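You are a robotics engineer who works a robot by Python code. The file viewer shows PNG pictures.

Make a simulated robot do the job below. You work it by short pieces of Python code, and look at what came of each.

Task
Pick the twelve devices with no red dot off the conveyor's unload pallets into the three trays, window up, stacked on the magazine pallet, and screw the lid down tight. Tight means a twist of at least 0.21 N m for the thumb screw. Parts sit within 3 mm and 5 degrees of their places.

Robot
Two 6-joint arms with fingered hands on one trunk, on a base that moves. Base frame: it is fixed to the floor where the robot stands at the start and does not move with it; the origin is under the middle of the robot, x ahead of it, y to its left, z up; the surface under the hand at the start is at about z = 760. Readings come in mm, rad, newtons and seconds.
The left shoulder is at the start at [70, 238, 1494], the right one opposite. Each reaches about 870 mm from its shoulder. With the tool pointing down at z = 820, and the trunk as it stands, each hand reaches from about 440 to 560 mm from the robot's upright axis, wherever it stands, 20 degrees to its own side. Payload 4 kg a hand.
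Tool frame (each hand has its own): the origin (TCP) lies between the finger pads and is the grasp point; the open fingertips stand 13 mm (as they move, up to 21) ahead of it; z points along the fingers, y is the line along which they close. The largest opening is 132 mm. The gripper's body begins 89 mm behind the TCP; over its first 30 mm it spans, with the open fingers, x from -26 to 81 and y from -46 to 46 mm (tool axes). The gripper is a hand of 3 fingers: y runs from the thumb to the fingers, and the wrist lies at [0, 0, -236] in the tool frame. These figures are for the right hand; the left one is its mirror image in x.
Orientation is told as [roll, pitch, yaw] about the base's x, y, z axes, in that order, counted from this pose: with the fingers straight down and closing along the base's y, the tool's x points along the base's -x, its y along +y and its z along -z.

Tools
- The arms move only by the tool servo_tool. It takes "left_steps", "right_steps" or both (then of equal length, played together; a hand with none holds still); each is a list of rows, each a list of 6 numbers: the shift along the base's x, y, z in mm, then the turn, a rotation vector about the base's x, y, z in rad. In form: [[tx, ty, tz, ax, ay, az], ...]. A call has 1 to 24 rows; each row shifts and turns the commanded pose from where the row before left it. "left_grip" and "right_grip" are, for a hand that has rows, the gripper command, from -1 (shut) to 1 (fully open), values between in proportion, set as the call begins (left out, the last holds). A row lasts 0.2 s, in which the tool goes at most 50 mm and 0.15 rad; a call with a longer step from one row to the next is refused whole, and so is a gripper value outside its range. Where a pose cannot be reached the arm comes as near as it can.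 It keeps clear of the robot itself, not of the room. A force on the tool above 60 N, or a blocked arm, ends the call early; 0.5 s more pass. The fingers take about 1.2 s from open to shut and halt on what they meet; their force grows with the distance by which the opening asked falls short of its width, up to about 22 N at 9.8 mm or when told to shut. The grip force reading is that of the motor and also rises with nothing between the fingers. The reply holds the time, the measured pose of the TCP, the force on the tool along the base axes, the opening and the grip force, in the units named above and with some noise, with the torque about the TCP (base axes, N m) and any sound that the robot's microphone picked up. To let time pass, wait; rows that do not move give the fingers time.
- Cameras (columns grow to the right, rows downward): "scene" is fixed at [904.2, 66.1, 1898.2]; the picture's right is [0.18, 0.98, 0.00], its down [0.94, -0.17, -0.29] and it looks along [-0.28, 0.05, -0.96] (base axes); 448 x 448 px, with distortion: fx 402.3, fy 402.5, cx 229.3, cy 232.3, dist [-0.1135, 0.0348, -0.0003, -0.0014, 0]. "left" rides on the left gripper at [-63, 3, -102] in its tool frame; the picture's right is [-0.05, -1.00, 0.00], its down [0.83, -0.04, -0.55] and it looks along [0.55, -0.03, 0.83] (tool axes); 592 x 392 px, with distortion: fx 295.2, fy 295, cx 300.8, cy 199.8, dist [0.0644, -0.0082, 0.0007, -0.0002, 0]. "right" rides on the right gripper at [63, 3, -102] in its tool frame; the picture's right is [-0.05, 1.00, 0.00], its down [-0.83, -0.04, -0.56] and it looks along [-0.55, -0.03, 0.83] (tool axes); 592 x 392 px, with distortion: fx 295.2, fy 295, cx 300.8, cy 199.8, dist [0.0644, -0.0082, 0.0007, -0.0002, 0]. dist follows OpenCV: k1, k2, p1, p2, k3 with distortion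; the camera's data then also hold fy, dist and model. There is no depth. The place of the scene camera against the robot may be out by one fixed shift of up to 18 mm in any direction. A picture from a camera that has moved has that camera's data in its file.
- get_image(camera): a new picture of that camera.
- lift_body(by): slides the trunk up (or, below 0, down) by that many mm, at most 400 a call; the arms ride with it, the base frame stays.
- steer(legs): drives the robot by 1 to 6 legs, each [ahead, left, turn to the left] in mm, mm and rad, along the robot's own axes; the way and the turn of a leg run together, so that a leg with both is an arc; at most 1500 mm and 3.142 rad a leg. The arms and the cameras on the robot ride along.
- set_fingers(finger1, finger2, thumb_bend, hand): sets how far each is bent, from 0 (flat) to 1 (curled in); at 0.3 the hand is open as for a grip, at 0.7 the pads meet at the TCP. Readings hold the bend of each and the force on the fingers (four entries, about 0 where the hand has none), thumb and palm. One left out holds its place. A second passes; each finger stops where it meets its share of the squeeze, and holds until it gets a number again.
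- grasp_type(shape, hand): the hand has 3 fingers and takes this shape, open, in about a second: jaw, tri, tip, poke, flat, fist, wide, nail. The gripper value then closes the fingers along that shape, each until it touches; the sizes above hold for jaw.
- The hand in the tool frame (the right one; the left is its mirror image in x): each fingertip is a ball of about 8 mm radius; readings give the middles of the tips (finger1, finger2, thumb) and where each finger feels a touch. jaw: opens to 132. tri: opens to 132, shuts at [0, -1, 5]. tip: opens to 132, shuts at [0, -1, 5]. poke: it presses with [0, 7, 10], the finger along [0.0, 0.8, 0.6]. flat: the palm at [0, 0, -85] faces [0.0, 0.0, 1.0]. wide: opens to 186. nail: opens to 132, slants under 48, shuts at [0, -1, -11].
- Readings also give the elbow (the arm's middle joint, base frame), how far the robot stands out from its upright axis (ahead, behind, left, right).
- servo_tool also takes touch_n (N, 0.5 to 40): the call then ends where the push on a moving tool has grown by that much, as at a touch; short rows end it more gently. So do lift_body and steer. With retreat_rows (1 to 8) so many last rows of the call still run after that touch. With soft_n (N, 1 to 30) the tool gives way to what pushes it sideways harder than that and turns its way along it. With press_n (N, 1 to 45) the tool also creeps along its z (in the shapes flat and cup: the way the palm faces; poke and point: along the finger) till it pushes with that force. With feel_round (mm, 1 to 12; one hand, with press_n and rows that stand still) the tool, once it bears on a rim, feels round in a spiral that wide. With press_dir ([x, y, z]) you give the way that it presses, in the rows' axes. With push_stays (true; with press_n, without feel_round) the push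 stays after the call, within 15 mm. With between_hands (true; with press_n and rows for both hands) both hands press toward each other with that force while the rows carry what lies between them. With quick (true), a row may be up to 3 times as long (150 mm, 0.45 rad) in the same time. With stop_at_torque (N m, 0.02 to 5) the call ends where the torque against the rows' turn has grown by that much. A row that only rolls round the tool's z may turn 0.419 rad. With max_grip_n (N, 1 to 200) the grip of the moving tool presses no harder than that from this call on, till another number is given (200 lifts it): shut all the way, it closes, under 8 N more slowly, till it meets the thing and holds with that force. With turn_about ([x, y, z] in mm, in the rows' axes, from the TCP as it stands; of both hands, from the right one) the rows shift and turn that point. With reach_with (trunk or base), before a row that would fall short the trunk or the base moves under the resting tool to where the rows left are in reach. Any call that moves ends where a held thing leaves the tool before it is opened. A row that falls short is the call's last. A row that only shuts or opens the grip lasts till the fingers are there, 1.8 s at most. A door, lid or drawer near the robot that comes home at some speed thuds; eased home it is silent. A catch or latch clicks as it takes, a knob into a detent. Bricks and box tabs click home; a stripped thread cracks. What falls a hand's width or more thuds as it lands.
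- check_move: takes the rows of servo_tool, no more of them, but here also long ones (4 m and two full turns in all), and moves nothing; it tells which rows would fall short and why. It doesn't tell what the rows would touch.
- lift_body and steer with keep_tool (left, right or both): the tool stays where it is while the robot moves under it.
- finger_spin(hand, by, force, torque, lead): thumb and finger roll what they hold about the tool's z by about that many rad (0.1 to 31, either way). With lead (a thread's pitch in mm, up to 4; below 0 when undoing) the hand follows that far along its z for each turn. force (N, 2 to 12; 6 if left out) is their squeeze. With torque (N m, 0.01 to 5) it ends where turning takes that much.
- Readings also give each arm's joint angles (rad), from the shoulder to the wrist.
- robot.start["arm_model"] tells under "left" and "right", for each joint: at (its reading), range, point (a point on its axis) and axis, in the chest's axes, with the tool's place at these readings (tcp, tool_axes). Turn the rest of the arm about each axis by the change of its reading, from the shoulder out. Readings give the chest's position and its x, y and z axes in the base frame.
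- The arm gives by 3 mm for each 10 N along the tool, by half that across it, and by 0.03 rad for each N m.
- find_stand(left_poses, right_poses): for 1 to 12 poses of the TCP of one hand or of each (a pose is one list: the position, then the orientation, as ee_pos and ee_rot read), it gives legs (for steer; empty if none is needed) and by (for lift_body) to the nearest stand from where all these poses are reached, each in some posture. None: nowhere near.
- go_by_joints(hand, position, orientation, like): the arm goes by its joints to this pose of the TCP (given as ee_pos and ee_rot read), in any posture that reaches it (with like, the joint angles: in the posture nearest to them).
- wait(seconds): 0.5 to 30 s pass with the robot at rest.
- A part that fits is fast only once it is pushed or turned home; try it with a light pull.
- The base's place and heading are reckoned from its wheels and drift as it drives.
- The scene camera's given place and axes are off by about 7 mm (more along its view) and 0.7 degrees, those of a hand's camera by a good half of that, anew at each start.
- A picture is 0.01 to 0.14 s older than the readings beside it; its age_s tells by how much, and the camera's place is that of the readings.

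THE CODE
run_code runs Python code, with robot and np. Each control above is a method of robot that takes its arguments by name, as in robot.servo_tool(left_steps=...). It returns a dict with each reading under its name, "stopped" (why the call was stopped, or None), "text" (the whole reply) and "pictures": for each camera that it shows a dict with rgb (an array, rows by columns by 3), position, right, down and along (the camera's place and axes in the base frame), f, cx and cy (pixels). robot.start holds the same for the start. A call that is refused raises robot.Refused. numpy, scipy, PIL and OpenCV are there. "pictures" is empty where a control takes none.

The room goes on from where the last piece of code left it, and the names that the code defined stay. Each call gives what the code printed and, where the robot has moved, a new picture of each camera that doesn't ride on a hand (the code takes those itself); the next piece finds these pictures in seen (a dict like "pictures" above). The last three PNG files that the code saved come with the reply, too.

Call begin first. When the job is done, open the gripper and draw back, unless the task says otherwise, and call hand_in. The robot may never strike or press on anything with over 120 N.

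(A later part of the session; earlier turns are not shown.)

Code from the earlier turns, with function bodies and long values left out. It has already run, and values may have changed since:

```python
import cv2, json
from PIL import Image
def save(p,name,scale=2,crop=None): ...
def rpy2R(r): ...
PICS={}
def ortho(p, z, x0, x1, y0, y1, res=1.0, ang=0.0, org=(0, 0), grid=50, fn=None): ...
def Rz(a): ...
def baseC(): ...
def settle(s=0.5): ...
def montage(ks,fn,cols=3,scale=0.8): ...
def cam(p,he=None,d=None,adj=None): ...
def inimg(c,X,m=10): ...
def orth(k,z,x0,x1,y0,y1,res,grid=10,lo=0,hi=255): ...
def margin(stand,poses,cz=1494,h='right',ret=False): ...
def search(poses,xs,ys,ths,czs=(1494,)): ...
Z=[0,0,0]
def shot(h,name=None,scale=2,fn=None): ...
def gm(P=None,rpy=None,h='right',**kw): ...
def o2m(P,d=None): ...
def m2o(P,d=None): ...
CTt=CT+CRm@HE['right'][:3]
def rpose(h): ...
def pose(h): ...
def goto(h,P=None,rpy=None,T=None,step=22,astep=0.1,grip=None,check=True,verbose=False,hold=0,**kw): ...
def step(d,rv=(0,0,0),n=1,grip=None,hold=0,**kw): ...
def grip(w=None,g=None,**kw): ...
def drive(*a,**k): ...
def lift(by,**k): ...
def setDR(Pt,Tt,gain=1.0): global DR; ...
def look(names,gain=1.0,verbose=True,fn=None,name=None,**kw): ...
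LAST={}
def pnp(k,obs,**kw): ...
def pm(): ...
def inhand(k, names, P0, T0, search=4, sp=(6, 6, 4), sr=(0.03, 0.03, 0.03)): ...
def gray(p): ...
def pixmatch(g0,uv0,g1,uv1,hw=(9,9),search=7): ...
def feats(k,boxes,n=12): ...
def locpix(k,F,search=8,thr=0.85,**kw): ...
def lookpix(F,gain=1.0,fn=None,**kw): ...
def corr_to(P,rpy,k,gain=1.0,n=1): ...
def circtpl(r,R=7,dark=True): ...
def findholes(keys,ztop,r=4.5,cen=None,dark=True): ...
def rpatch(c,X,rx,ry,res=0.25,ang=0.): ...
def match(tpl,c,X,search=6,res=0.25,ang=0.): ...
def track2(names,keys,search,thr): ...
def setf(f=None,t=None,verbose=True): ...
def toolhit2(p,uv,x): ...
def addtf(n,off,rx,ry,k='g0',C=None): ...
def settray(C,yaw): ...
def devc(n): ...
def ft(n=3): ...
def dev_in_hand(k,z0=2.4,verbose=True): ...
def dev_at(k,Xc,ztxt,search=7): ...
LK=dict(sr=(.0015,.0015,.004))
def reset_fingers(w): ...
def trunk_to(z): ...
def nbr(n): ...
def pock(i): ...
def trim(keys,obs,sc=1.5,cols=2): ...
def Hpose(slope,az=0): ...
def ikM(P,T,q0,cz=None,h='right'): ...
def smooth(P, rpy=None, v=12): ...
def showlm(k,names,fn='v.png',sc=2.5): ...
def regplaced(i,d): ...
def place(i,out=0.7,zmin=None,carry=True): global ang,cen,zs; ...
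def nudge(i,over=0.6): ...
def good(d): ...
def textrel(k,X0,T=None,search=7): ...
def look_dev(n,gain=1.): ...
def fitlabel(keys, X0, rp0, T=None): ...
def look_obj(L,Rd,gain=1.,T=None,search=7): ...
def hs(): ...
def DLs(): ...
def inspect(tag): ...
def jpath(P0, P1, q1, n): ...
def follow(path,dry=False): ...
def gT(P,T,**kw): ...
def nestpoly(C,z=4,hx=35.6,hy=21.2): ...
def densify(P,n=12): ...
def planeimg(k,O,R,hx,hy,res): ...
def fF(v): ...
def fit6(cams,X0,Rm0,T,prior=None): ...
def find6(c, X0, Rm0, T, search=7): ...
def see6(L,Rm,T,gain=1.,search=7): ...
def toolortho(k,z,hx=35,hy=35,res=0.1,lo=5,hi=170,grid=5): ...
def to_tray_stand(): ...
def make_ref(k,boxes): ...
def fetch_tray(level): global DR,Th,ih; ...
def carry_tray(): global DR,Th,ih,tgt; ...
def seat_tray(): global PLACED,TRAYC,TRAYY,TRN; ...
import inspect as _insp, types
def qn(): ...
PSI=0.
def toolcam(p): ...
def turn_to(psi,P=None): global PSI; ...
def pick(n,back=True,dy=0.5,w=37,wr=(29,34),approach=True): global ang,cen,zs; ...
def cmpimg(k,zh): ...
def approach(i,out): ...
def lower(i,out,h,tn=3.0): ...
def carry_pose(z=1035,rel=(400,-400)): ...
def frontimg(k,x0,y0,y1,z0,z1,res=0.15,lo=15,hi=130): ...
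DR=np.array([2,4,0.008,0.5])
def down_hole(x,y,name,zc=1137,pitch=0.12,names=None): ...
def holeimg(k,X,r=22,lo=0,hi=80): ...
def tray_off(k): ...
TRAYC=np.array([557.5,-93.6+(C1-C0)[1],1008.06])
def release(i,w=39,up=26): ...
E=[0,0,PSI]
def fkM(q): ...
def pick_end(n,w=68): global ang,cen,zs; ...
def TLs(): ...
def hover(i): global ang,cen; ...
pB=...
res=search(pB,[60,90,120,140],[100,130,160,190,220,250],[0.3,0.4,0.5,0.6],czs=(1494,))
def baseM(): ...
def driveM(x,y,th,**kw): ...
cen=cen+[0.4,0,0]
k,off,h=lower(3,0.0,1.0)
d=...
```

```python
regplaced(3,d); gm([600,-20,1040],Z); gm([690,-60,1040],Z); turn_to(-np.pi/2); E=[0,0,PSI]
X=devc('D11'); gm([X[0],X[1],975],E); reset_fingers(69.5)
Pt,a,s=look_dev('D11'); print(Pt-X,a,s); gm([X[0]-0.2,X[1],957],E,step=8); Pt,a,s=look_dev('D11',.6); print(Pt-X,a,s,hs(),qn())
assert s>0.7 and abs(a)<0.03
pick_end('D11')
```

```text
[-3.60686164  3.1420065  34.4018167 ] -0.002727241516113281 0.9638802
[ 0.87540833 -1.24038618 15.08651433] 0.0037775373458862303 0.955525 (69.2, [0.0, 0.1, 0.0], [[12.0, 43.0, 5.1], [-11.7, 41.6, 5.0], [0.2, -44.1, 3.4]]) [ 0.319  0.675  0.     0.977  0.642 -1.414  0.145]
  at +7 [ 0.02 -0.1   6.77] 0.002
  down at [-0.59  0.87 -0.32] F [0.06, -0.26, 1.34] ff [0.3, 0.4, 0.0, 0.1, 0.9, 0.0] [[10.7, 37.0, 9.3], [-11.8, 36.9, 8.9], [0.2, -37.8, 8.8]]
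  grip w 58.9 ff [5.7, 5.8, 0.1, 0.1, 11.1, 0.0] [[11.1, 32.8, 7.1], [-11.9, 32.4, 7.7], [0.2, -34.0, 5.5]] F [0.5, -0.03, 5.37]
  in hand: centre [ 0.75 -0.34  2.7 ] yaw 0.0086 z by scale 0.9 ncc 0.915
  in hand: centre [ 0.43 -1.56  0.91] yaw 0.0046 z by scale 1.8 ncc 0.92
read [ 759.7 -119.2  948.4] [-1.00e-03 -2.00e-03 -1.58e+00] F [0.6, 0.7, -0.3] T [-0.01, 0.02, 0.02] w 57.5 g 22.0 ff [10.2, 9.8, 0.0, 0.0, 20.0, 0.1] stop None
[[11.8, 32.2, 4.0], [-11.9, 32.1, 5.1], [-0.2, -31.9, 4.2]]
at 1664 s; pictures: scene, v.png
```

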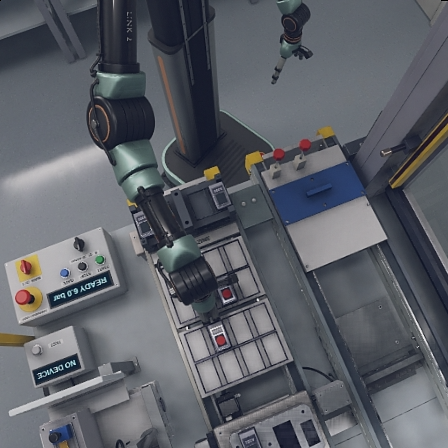

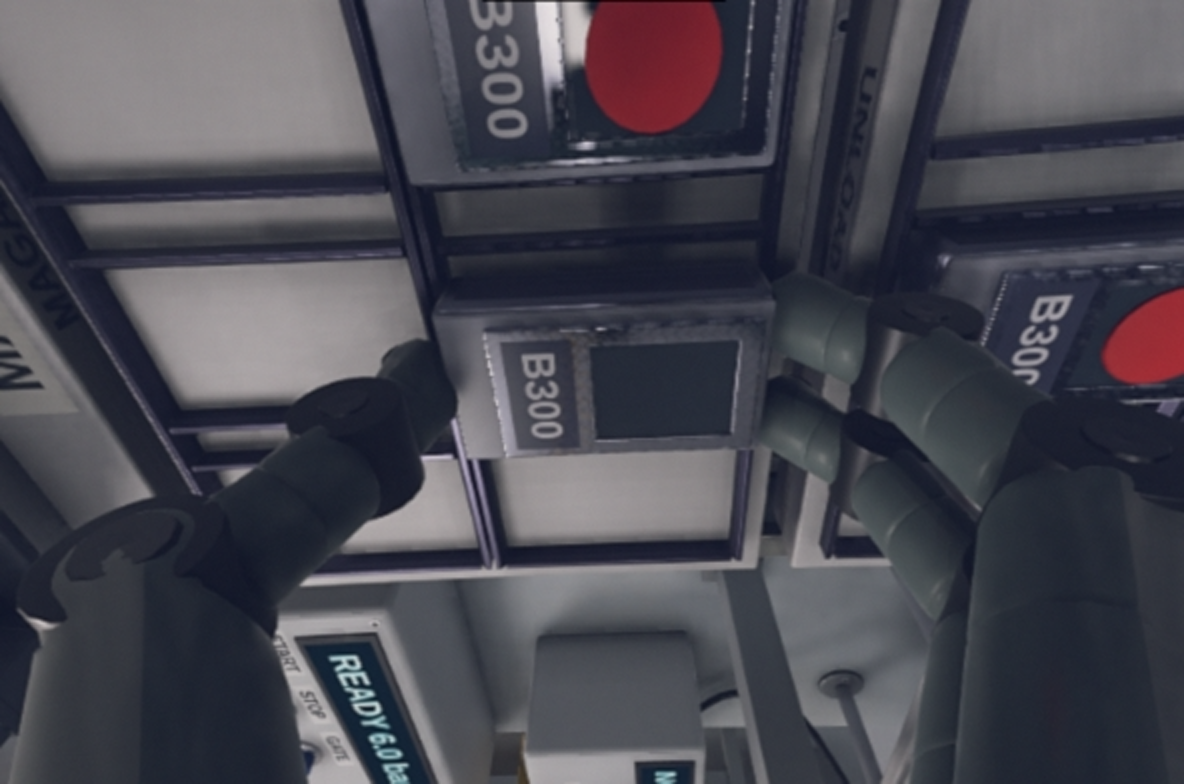

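```python
zs=2.45; cen,ang,_=dev_in_hand('ih',zs); cen0=cen.copy()
exec(_insp.getsource(hover).replace("; assert abs(z2-zs)<1.2","; assert np.abs(cen-cen0).max()<0.6"))
k=hover(2); cen=cen+[0.4,0,0]; ang=0.003
approach(2,0.0)
for j in range(3):
    k,off,h=lower(2,0.0,7-0.3*j)
    if np.abs(off).max()<0.6: break
save(PICS[k],'v.png')
```

```text
in hand: centre [ 0.69 -0.52  2.45] yaw 0.0056 z by scale 1.8 ncc 0.92
v280 seen TCP [ 559.09  -48.47 1035.65] [ 2.1000e-03 -1.1000e-03 -1.5757e+00] off [ 1.59  0.55 -1.41] n 5/8 med 0.42 DR [ 4.721 11.971  0.012 -0.532]
{'n': '5/8', 'med': 0.42, 'names': ['t_hA', 't_hB', 'P3', 'cA', 'cB']}
  in hand: centre [ 0.84 -0.52  2.45] yaw 0.0091 z by scale 1.0 ncc 0.846
  at +13 [ 0.05  0.23 13.27] 5/7
  pocket 2 device off [-0.44  0.12] above seat 7.4 F [0.27, -0.07, -0.5] ff [10.2, 9.9, 0.1, 0.0, 20.1, 0.0] 5/7
at 1680 s; pictures: scene, v.png
```

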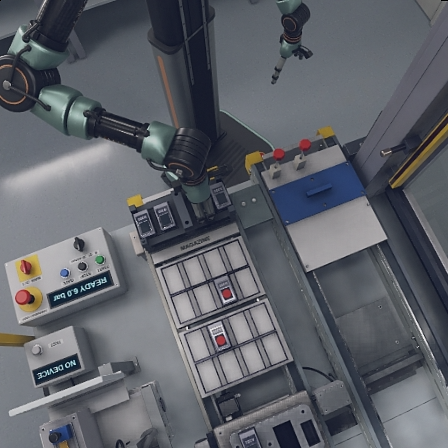

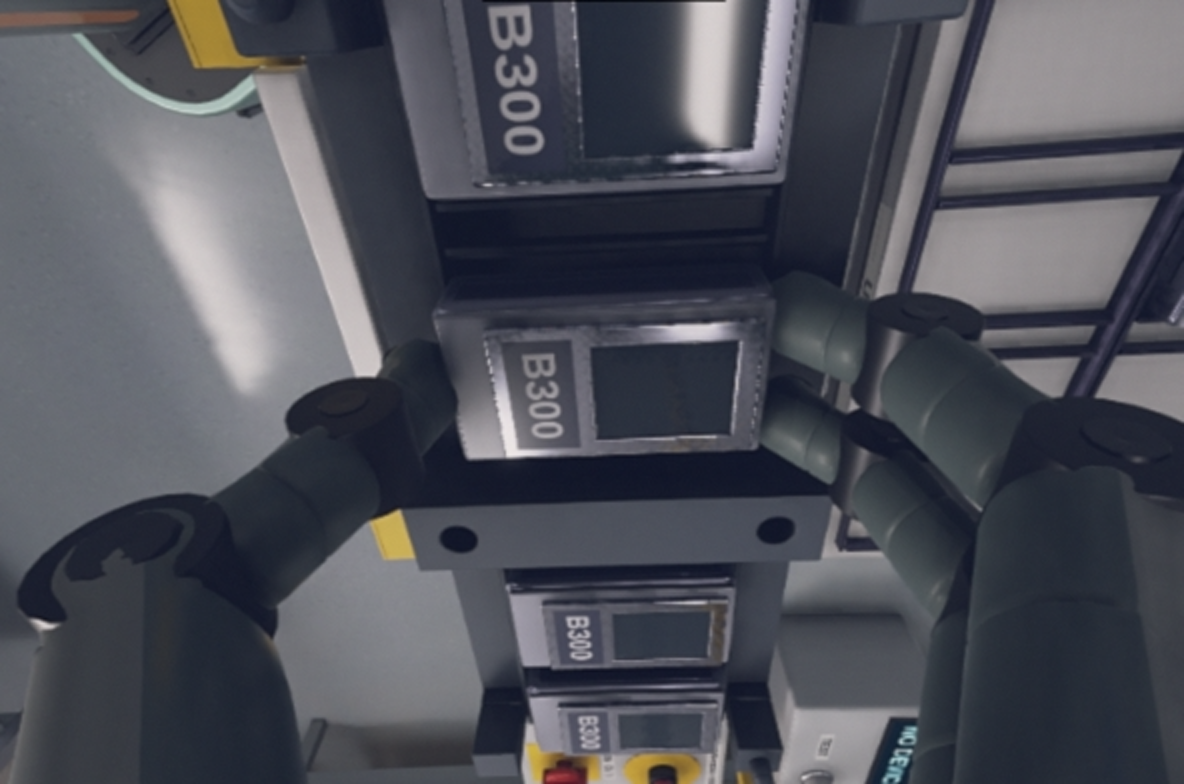

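```python
k,off,h=lower(2,0.0,0.3)
if h<2.5: d=release(2,w=68,up=29); print(good(d))
```

```text
pocket 2 device off [-0.22  0.31] above seat -0.3 F [-0.27, 0.24, -0.67] ff [10.3, 10.1, 0.0, 0.0, 20.2, 0.0] 7/7
  opened (67.6, [0.0, 0.0, 0.1]) [-0.15, 0.03, 0.06]
  placed {'off': [-0.6, 0.5], 'yaw': 0.006, 'dz': -0.5, 'ncc': 0.98} 6/7
True
at 1687 s; pictures: scene, v0.png
```

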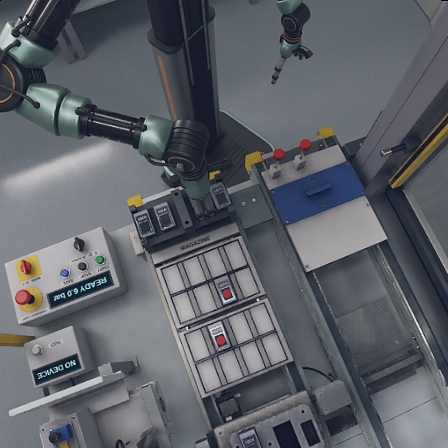

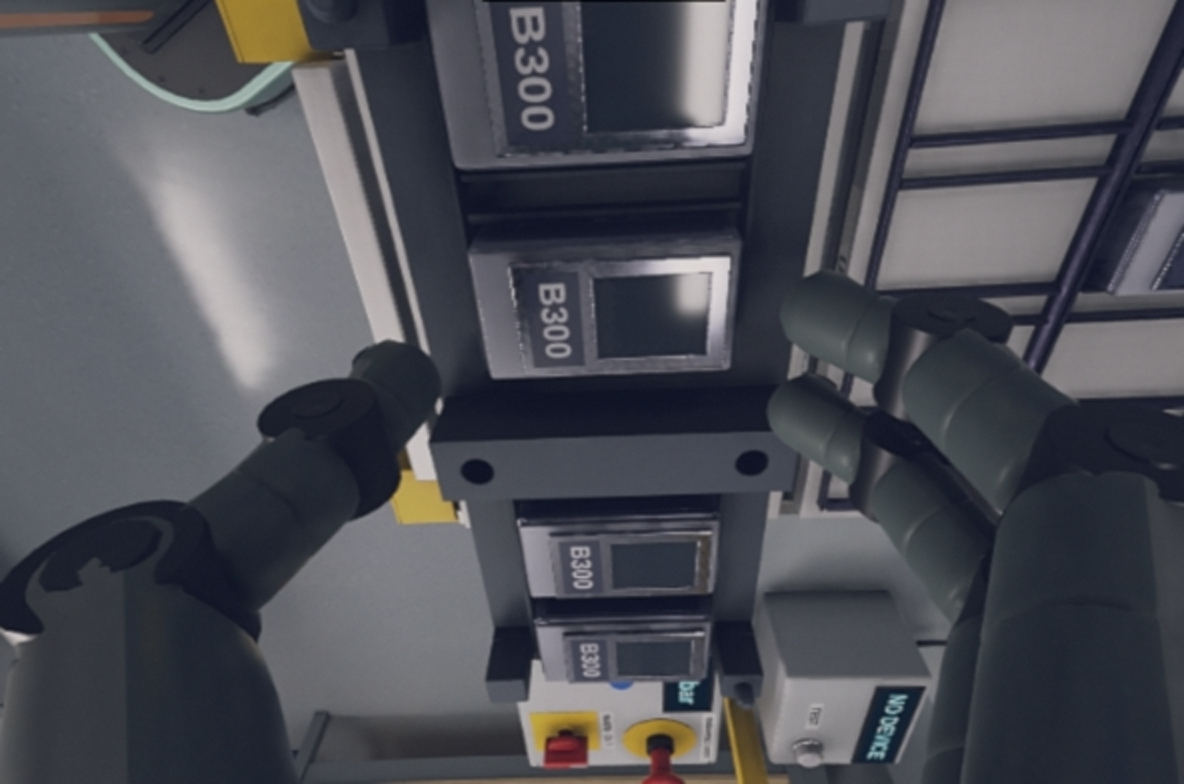

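```python
regplaced(2,d); gm([575,-45,1045],E); turn_to(0.); grip(g=1); k=look(TLs(),search=10,name='i3',**LK); print(LAST,qn())
for i in range(4): print(i,dev_at(k,pock(i),TRAYC[2]-1.6) if inimg(cam(k),pock(i)-[12,0,0],20) else None)
save(PICS[k],'v.png')
pL=[([613,248,934],E),([613,248,1040],E),([600,80,1040],E),([557.5,-92,1042],E),([557.5,-92,1018],E)]
res=search(pL,[0,30,60,90,120,150,180],[250,290,330,370,410,450],[-0.2,-0.1,0,0.1,0.2,0.3,0.4],czs=(1494,)); print(res[:8])
for r_ in margin(res[0][1:4],pL,res[0][4],ret=True): print(r_)
```

```text
i3 seen TCP [ 576.61  -46.59 1045.41] [-0.0008 -0.0021 -0.0022] off [ 1.61 -1.59  0.41] n 7/11 med 0.69 DR [ 5.826 11.026  0.016 -0.116]
{'n': '7/11', 'med': 0.69, 'names': ['t_hB', 'P1', 'P3', 'P2', 'D12', 'D21', 'W2']} [-0.387  1.058  0.     2.065  0.948 -1.45  -0.642]
0 None
1 {'off': [-0.04, -0.09], 'yaw': 0.004, 'dz': 0.7, 'ncc': 0.98}
2 {'off': [-0.68, 0.36], 'yaw': 0.005, 'dz': -0.1, 'ncc': 0.97}
3 {'off': [0.02, 1.27], 'yaw': 0.004, 'dz': -0.3, 'ncc': 0.98}
[(np.float64(0.209), 0, 450, 0.2, 1494), (np.float64(0.195), 0, 450, 0.3, 1494), (np.float64(0.18), 0, 410, 0.3, 1494), (np.float64(0.178), 0, 370, 0.3, 1494), (np.float64(0.16), 30, 450, 0.3, 1494), (np.float64(0.158), 0, 410, 0.2, 1494), (np.float64(0.157), 30, 450, 0.2, 1494), (np.float64(0.156), 0, 290, 0.4, 1494)]
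([613, 248, 934], np.float64(0.23), [0.52, 0.15, 0.0, 0.93, 0.13, -1.46, 0.11])
([613, 248, 1040], np.float64(0.21), [0.51, 0.19, 0.0, 1.29, 0.17, -1.8, 0.15])
([600, 80, 1040], np.float64(0.3), [0.42, 0.57, 0.0, 1.23, 0.52, -1.7, 0.02])
([557.5, -92, 1042], np.float64(0.48), [0.34, 0.89, 0.0, 0.98, 0.82, -1.52, -0.24])
([557.5, -92, 1018], np.float64(0.46), [0.37, 0.85, 0.0, 0.91, 0.78, -1.47, -0.28])
at 1693 s; pictures: scene, v.png
```

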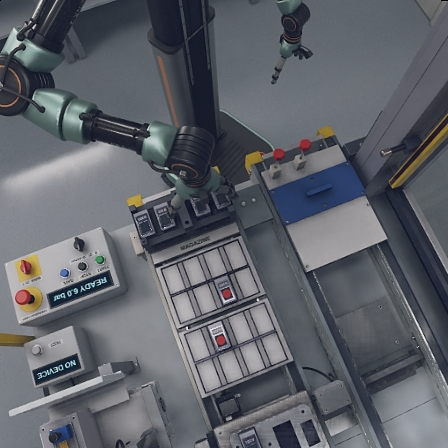

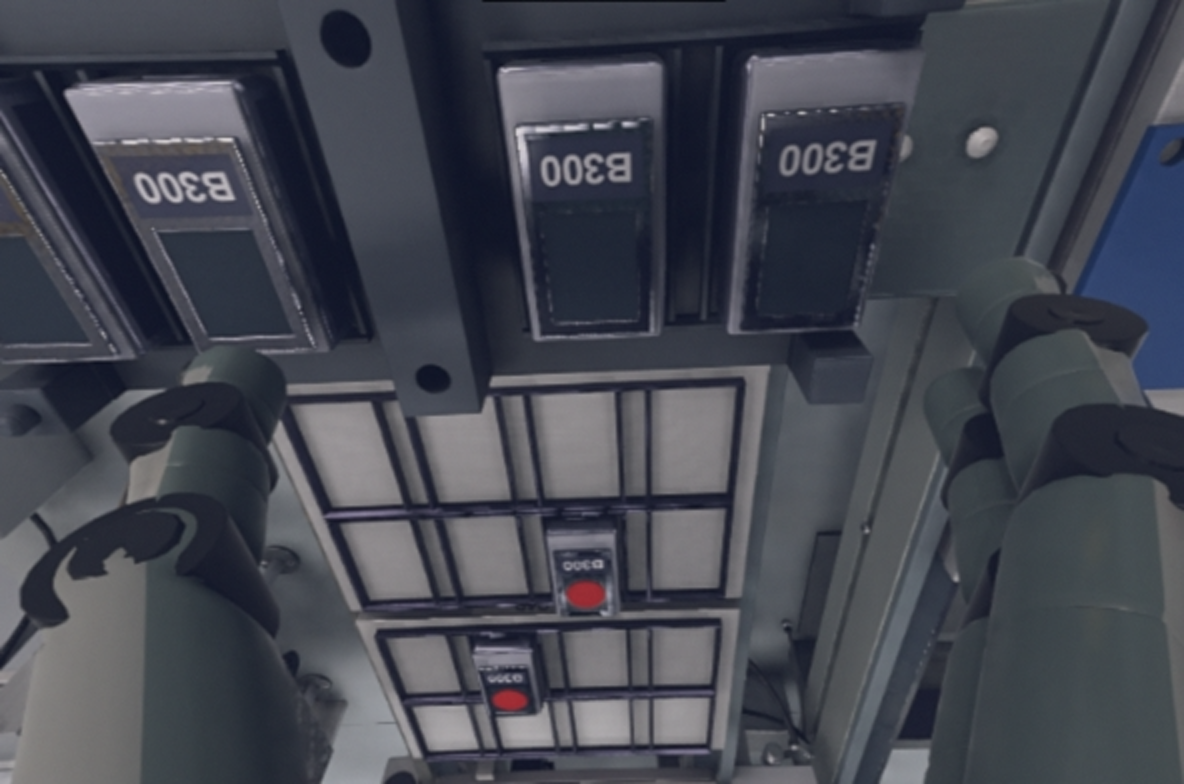

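```python
for nm,ps in (('all',[([520,166,1040],Z),([520,166,1125],Z),([521,230,1040],Z),([521,230,1125],Z),([520,-92,1125],Z),([595,-92,1125],Z),([520,-92,1025],Z),([595,-92,1025],Z)]),
              ('mag',[([520,-92,1130],Z),([595,-92,1130],Z),([520,-92,1025],Z),([595,-92,1025],Z)]),
              ('src',[([520,166,1040],Z),([520,166,1130],Z),([521,230,1040],Z),([521,230,1130],Z)])):
    res=search(ps,[-200,-160,-120,-80,-40,0,40],[100,180,260,340,420,500],[0,0.2,0.4,0.6,0.8],czs=(1494,)); print(nm,res[:6])
    for r_ in margin(res[0][1:4],ps,res[0][4],ret=True): print('  ',r_)
grip(30); gm([600,-20,1050],Z); carry_pose(1060,(420,-400)); pm()
driveM(-60,155,0.5); driveM(-60,155,0.25); pm()
```

```text
all [(np.float64(0.068), -160, 100, 0.6, 1494), (np.float64(0.03), -160, 180, 0.6, 1494), (np.float64(0.004), -120, 180, 0.4, 1494), (np.float64(-0.022), -160, 260, 0.6, 1494), (np.float64(-0.068), -120, 100, 0.6, 1494), (np.float64(-0.074), -200, 100, 0.8, 1494)]
   ([520, 166, 1040], np.float64(0.26), [0.65, 0.18, 0.0, 1.05, 0.14, -1.71, -1.06])
   ([520, 166, 1125], np.float64(0.07), [0.71, 0.2, 0.0, 1.23, 0.16, -1.94, -1.04])
   ([521, 230, 1040], np.float64(0.15), [0.81, 0.07, 0.0, 0.8, 0.05, -1.61, -1.02])
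   ([521, 230, 1125], np.float64(0.15), [0.83, 0.07, 0.0, 1.02, 0.05, -1.85, -1.01])
   ([520, -92, 1125], np.float64(0.24), [0.24, 0.94, 0.0, 1.49, 0.93, -1.77, -1.04])
   ([595, -92, 1125], np.float64(0.23), [0.61, 0.76, 0.0, 1.05, 0.61, -1.78, -1.33])
   ([520, -92, 1025], np.float64(0.42), [0.21, 0.77, 0.0, 1.3, 0.75, -1.59, -1.16])
   ([595, -92, 1025], np.float64(0.33), [0.61, 0.66, 0.0, 0.78, 0.52, -1.52, -1.42])
mag [(np.float64(0.222), -80, 260, 0.4, 1494), (np.float64(0.22), -160, 100, 0.6, 1494), (np.float64(0.218), 0, 420, 0.2, 1494), (np.float64(0.217), -160, 180, 0.6, 1494), (np.float64(0.199), -120, 100, 0.6, 1494), (np.float64(0.191), -40, 340, 0.2, 1494)]
   ([520, -92, 1130], np.float64(0.27), [0.01, 1.18, 0.0, 1.59, 1.18, -1.59, -1.16])
   ([595, -92, 1130], np.float64(0.22), [0.47, 0.86, 0.0, 1.21, 0.76, -1.79, -1.45])
   ([520, -92, 1025], np.float64(0.49), [0.05, 0.9, 0.0, 1.39, 0.9, -1.51, -1.31])
   ([595, -92, 1025], np.float64(0.46), [0.45, 0.73, 0.0, 0.97, 0.64, -1.55, -1.56])
src [(np.float64(0.307), -200, 500, 0.6, 1494), (np.float64(0.227), -160, 420, 0.6, 1494), (np.float64(0.195), -200, 420, 0.6, 1494), (np.float64(0.194), -200, 500, 0.4, 1494), (np.float64(0.192), -160, 260, 0.8, 1494), (np.float64(0.174), -200, 260, 0.8, 1494)]
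   ([520, 166, 1040], np.float64(0.45), [0.29, 0.96, 0.0, 0.9, 0.91, -1.46, -1.51])
   ([520, 166, 1130], np.float64(0.31), [0.23, 1.14, 0.0, 1.11, 1.09, -1.6, -1.38])
   ([521, 230, 1040], np.float64(0.48), [0.33, 0.87, 0.0, 1.02, 0.81, -1.53, -1.38])
   ([521, 230, 1130], np.float64(0.31), [0.32, 1.02, 0.0, 1.22, 0.95, -1.69, -1.27])
read [ 653.     7.  1061.3] [ 0.004  0.005 -0.254] F [1.1, 0.4, 0.9] T [0.0, -0.01, 0.01] w 30.5 g 0.1 ff [0.0, 0.1, 0.0, 0.0, 0.0, 0.0] stop None
base C [-70.155 153.202   0.477] front 226 stopped None
base C [-61.964 154.462   0.238] front 211 stopped None
read [ 451.6 -125.6 1061.3] [ 0.004  0.006 -0.499] F [-0.7, -0.2, 1.2] T [0.02, -0.04, 0.01] w 30.5 g 0.1 ff [0.1, 0.0, 0.0, 0.0, 0.0, 0.1] stop None
at 1702 s; pictures: scene
```

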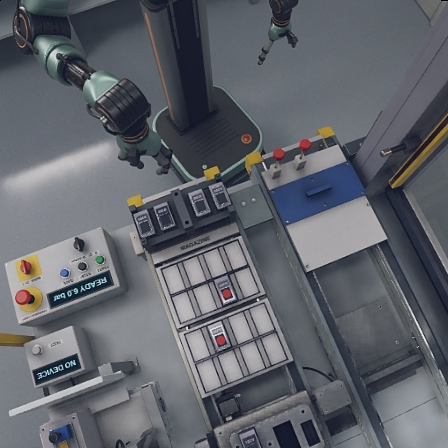

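```python
carry_pose(1085,(420,-470)); driveM(-60,425,0.25); driveM(0,425,0.25); pm(); print(baseM(),qn())
gm([570,-80,1060],Z); grip(g=1); k=look(TLs(),search=14,**LK); print(LAST); gm([565,-92,1050],Z); k=look(TLs(),name='i4',fn='v.png',**LK); print(LAST,qn(),baseM())
for i in range(4): print(i,dev_at(k,pock(i),TRAYC[2]-1.6) if inimg(cam(k),pock(i)-[12,0,0],20) else None)
```

```text
base C [-5.30960e+01  4.22801e+02  2.33000e-01] front 219 stopped None
base C [-1.43000e+00  4.17647e+02  2.40000e-01] front 272 stopped None
read [ 528.8   72.4 1081.5] [-0.004 -0.001 -0.499] F [0.6, -0.2, 0.3] T [-0.02, 0.03, -0.03] w 30.5 g 0.0 ff [0.0, 0.1, 0.1, 0.1, 0.0, 0.1] stop None
[-2.35949293e+00  4.18771820e+02  2.56370399e-01] [ 0.031  0.901  0.     1.745  0.908 -1.709 -0.682]
  resync [-4.6  0.9  5.2]
v287 seen TCP [ 564.05  -77.85 1064.36] [-0.0001 -0.0001  0.0018] off [-1.32  0.52 -0.5 ] n 8/15 med 0.64 DR [ 4.285 11.644  0.019 -0.616]
{'n': '8/15', 'med': 0.64, 'names': ['t_a2', 't_hB', 'P0', 'P1', 'P3', 'P2', 'D21', 'W2']}
i4 seen TCP [ 565.05  -92.79 1050.16] [ 0.0037 -0.0002  0.0048] off [ 0.05 -0.79  0.16] n 7/13 med 0.78 DR [ 3.838 11.037  0.024 -0.455]
{'n': '7/13', 'med': 0.78, 'names': ['t_a2', 't_hB', 'P0', 'P1', 'P3', 'P2', 'D12']} [ 0.208  0.974  0.     1.112  0.948 -1.511 -1.693] [-7.61554649e+00  4.14292809e+02  2.63656555e-01]
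0 {'off': [0.02, 0.57], 'yaw': 0.004, 'dz': 0.6, 'ncc': 0.98}
1 {'off': [-0.04, -0.3], 'yaw': -0.004, 'dz': -1.0, 'ncc': 0.9}
2 {'off': [-0.6, 0.28], 'yaw': 0.011, 'dz': 0.5, 'ncc': 0.99}
3 {'off': [-0.0, 1.34], 'yaw': 0.006, 'dz': 0.4, 'ncc': 0.98}
at 1713 s; pictures: scene, v.png
```

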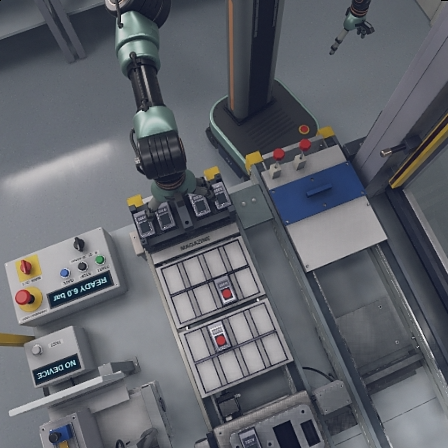

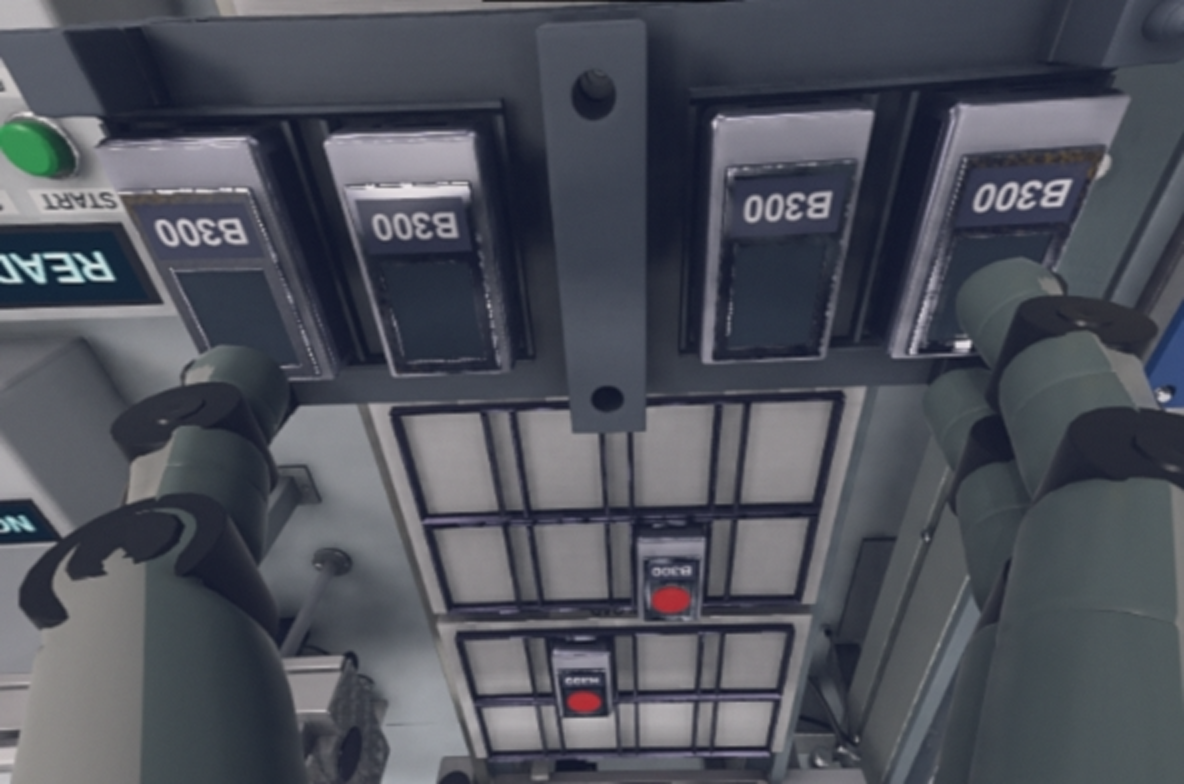

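```python
down_hole(519.8,-92.6,'dA',zc=1140,names=TLs()); down_hole(595.4,-92.6,'dB',zc=1140,names=TLs())
Image.fromarray(np.hstack([holeimg('dA',[519.8,-92.6,1008]),holeimg('dB',[595.4,-92.6,1008])])).save('o.png'); findholes(['dA','dB'],1008.06,cen=TRAYC)
```

```text
dA seen TCP [ 568.4   -96.48 1036.02] [ 0.0023  0.1188 -0.0002] off [-1.11 -0.05 -0.26] n 7/8 med 0.3 DR [ 5.508 11.665  0.023 -1.61 ]
 camera at [ 518.6  -92.9 1139.7] 7/8
Traceback (most recent call last):
  File "code169", line 1, in <module>
    down_hole(519.8,-92.6,'dA',zc=1140,names=TLs()); down_hole(595.4,-92.6,'dB',zc=1140,names=TLs())
                                                     ~~~~~~~~~^^^^^^^^^^^^^^^^^^^^^^^^^^^^^^^^^^^^^^
  File "code145", line 2, in down_hole
    T=rpy2R([0,pitch,0]); P=np.array([x,y,zc])-T@CTt; gm(P,[0,pitch,0],step=12); look(names or TRN+DLs(),verbose=False,**LK)
                                                      ~~^^^^^^^^^^^^^^^^^^^^^^^
  File "code22", line 11, in gm
    return goto(h,None if P is None else toW(m2o(P)),T=None if rpy is None else Rz(ANG-DR[2])@rpy2R(rpy),**kw)
  File "code28", line 27, in goto
    if w>3: raise RuntimeError('path unreachable %.1f q=%s'%(w,np.round(q,2)))
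            ^^^^^^^^^^^^^^^^^^^^^^^^^^^^^^^^^^^^^^^^^^^^^^^^^^^^^^^^^^^^^^^^^^
RuntimeError: path unreachable 59.6 q=[ 1.09  0.68  0.    0.03  0.25 -1.37 -2.1 ]
at 1717 s; pictures: scene
```

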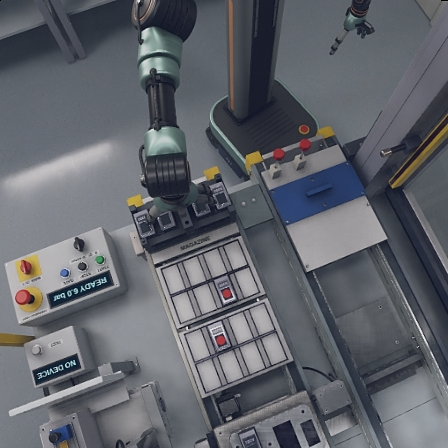

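```python
def down_hole(x,y,name,zc=1140,pitch=0.12,names=None):
    T=Rz(PSI)@rpy2R([0,pitch,0]); P=np.array([x,y,zc])-T@CTt; gT(P,T,step=12); look(names or TLs(),verbose=False,**LK)
    gT(P,T,step=12); k=look(names or TLs(),name=name,gain=.5,**LK); print(' camera at',np.round(cam(k)['position'],1),LAST['n'])
    PICS[k]['avg']=np.mean([PICS[k]['rgb'].astype('f4')]+[shot('right')['rgb'].astype('f4') for i in range(5)],0); return k
def holeimg(k,X,r=7,lo=0,hi=80):
    c=cam(k); c['rgb']=np.clip((PICS[k].get('avg',PICS[k]['rgb']).astype('f4')-lo)/(hi-lo)*255,0,255).astype('u1')
    im=ortho(c,X[2],X[0]-r,X[0]+r,X[1]-r,X[1]+r,0.02,grid=0); im=np.ascontiguousarray(im); p=c['position']
    cv2.drawMarker(im,(int((p[1]-X[1]+r)/.02),int((p[0]-X[0]+r)/.02)),(255,0,0),0,20); return im
gm([555,-100,1045],Z); grip(50); turn_to(-np.pi/2); E=[0,0,PSI]; print(qn())
T=Rz(PSI)@rpy2R([0,0.06,0]); print(ikM(np.array([595.4,-92.6,1140])-T@CTt,T,qn())[:2])
try: down_hole(595.4,-92.6,'dB',pitch=0.06); ims=[holeimg('dA',[519.7,-92.6,1008]),holeimg('dB',[595.3,-92.6,1008])]
except RuntimeError as e: print(e); ims=[holeimg('dA',[519.7,-92.6,1008])]
Image.fromarray(np.hstack(ims)).save('o.png')
```

```text
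[ 0.155  0.998  0.     1.119  0.986 -1.475 -0.12 ]
(array([ 0.68,  0.88,  0.  ,  0.46,  0.7 , -1.43, -0.52]), np.float64(0.0))
dB seen TCP [ 591.96 -147.51 1039.82] [-0.003   0.0368 -1.5651] off [0.39 0.94 0.37] n 7/7 med 0.33 DR [ 4.186 14.214  0.026 -3.038]
 camera at [ 595.7  -89.3 1139. ] 7/7
at 1727 s; pictures: scene, o.png
```

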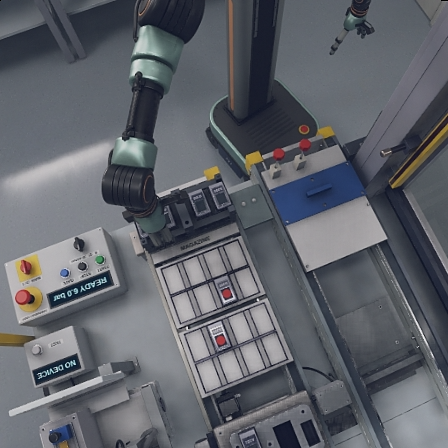

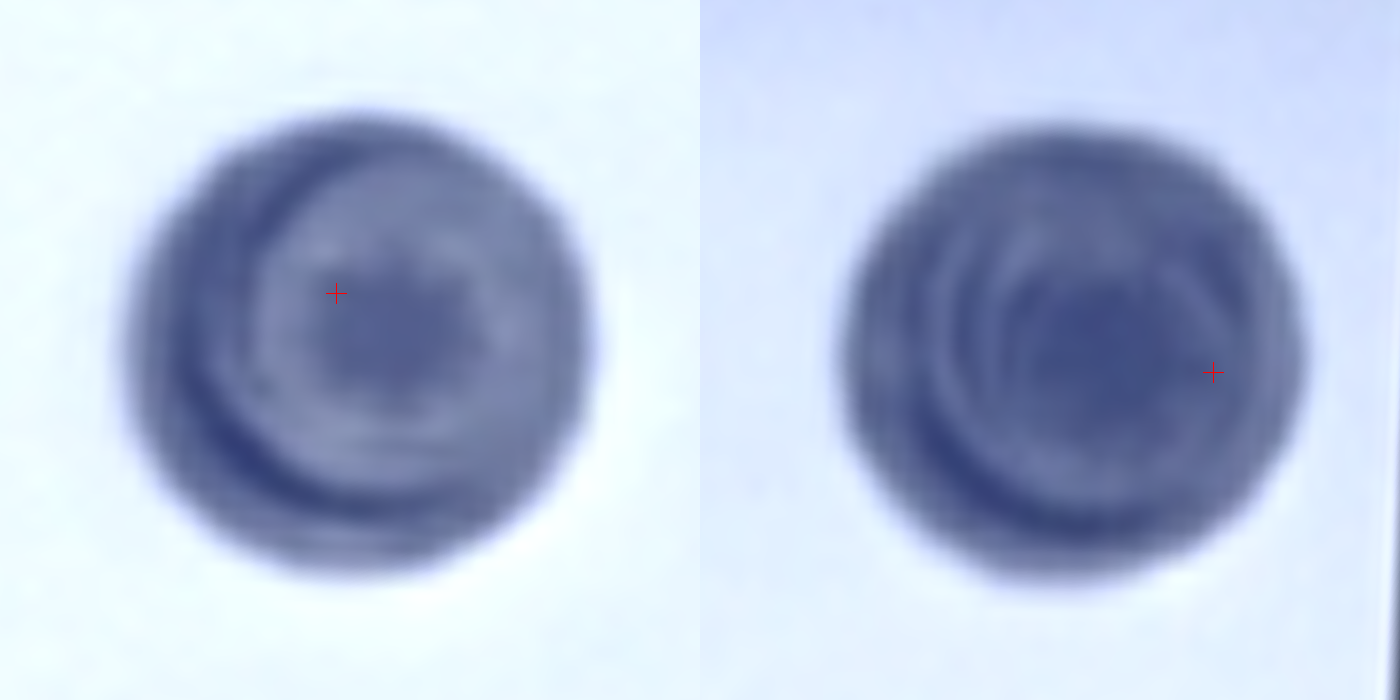

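```python
gm([557.5,-92.6,1038],E,step=10); grip(g=1); look(TLs(),verbose=False,**LK); gm([557.5,-92.6,1036],E,step=10); k=look(TLs(),name='e8',gain=.6,**LK); print(LAST); DRmag=DR.copy()
gm([557.5,-92.6,1030],E,step=10); k=look(TLs(),name='e9',gain=.0,**LK); print(LAST)
grip(30); gm([600,-40,1045],E); gm([620,100,1050],E); gm([622,248,1040],E); gm([618,248,1000],E); settle(1); shot('right','l0'); pm(); print(qn())
montage(['e8','l0'],'m.png',cols=2,scale=1.5)
```

```text
e8 seen TCP [ 557.38  -91.92 1036.3 ] [-2.0000e-04 -4.6000e-03 -1.5699e+00] off [-0.12  0.68  0.3 ] n 7/7 med 0.36 DR [ 4.201 14.585  0.028 -2.962]
{'n': '7/7', 'med': 0.36, 'names': ['t_hA', 't_hB', 'P0', 'P1', 'P2', 'cA', 'cB']}
e9 seen TCP [ 556.36  -92.24 1029.61] [ 8.0000e-04 -9.1000e-03 -1.5692e+00] off [-1.14  0.36 -0.39] n 7/7 med 0.25 DR [ 4.201 14.585  0.028 -2.962]
{'n': '7/7', 'med': 0.25, 'names': ['t_hA', 't_hB', 'P0', 'P1', 'P2', 'cA', 'cB']}
read [617.6 248.9 997.7] [-1.000e-03 -2.000e-03 -1.565e+00] F [0.7, 0.4, -0.1] T [0.02, 0.0, 0.0] w 30.8 g 0.0 ff [0.0, 0.1, 0.0, 0.0, 0.1, 0.0] stop None
[ 0.483  0.194  0.     1.204  0.169 -1.693  0.19 ]
at 1742 s; pictures: scene, m.png
```

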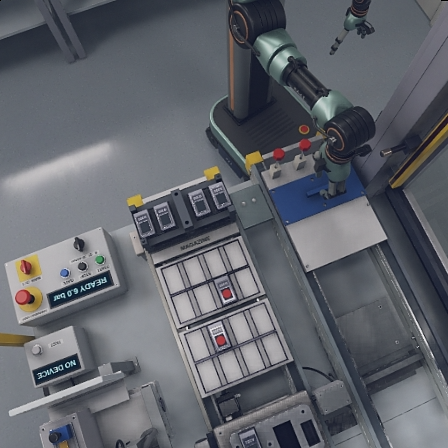

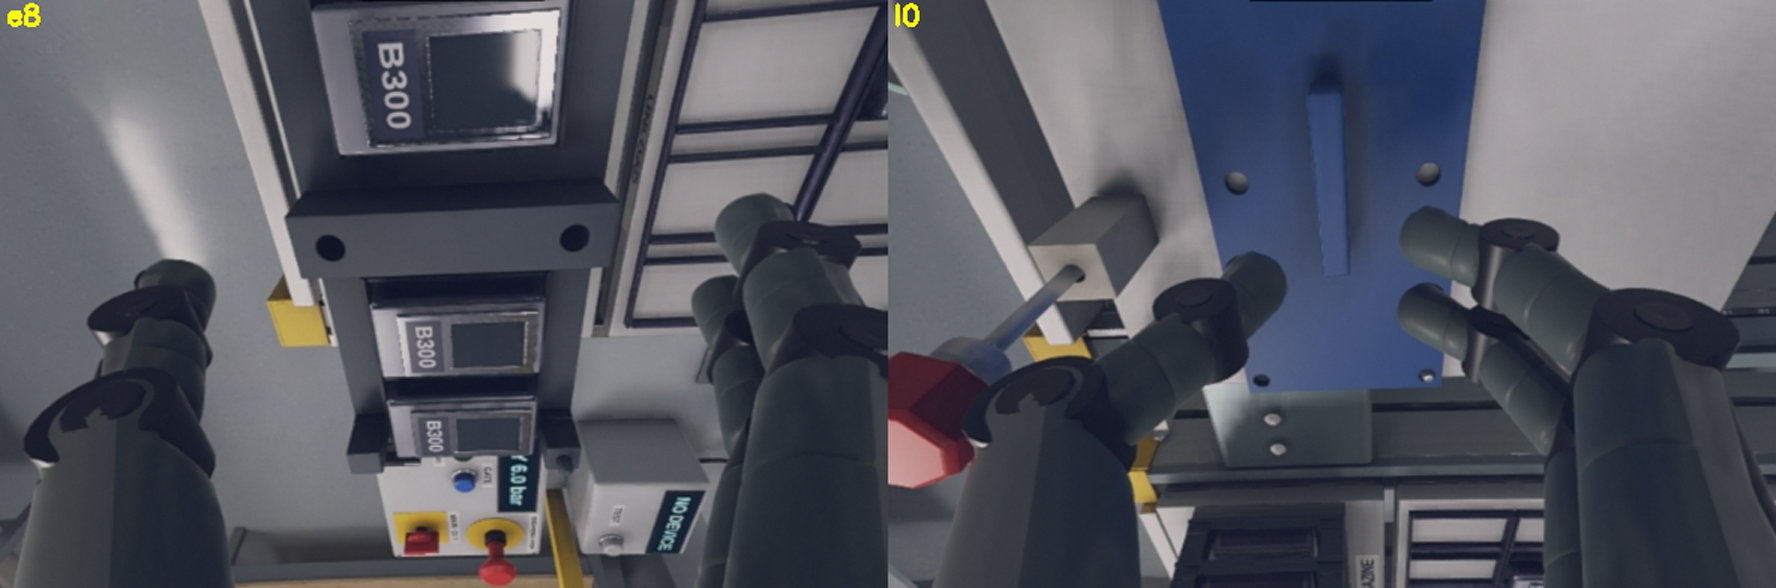

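```python
for nm,P in (('l1',[618,215,985]),('l2',[618,275,975]),('l3',[640,245,975]),('l4',[616,248,962])):
    gm(P,E,step=12); settle(1); shot('right',nm)
montage(['l1','l2','l3','l4'],'m.png',cols=2,scale=1.4)
Image.fromarray(np.vstack([orth(k,926,550,680,120,330,0.2,10,15,150) for k in('l0','l4')])).save('o.png')
```

```text
at 1752 s; pictures: scene, m.png, o.png
```

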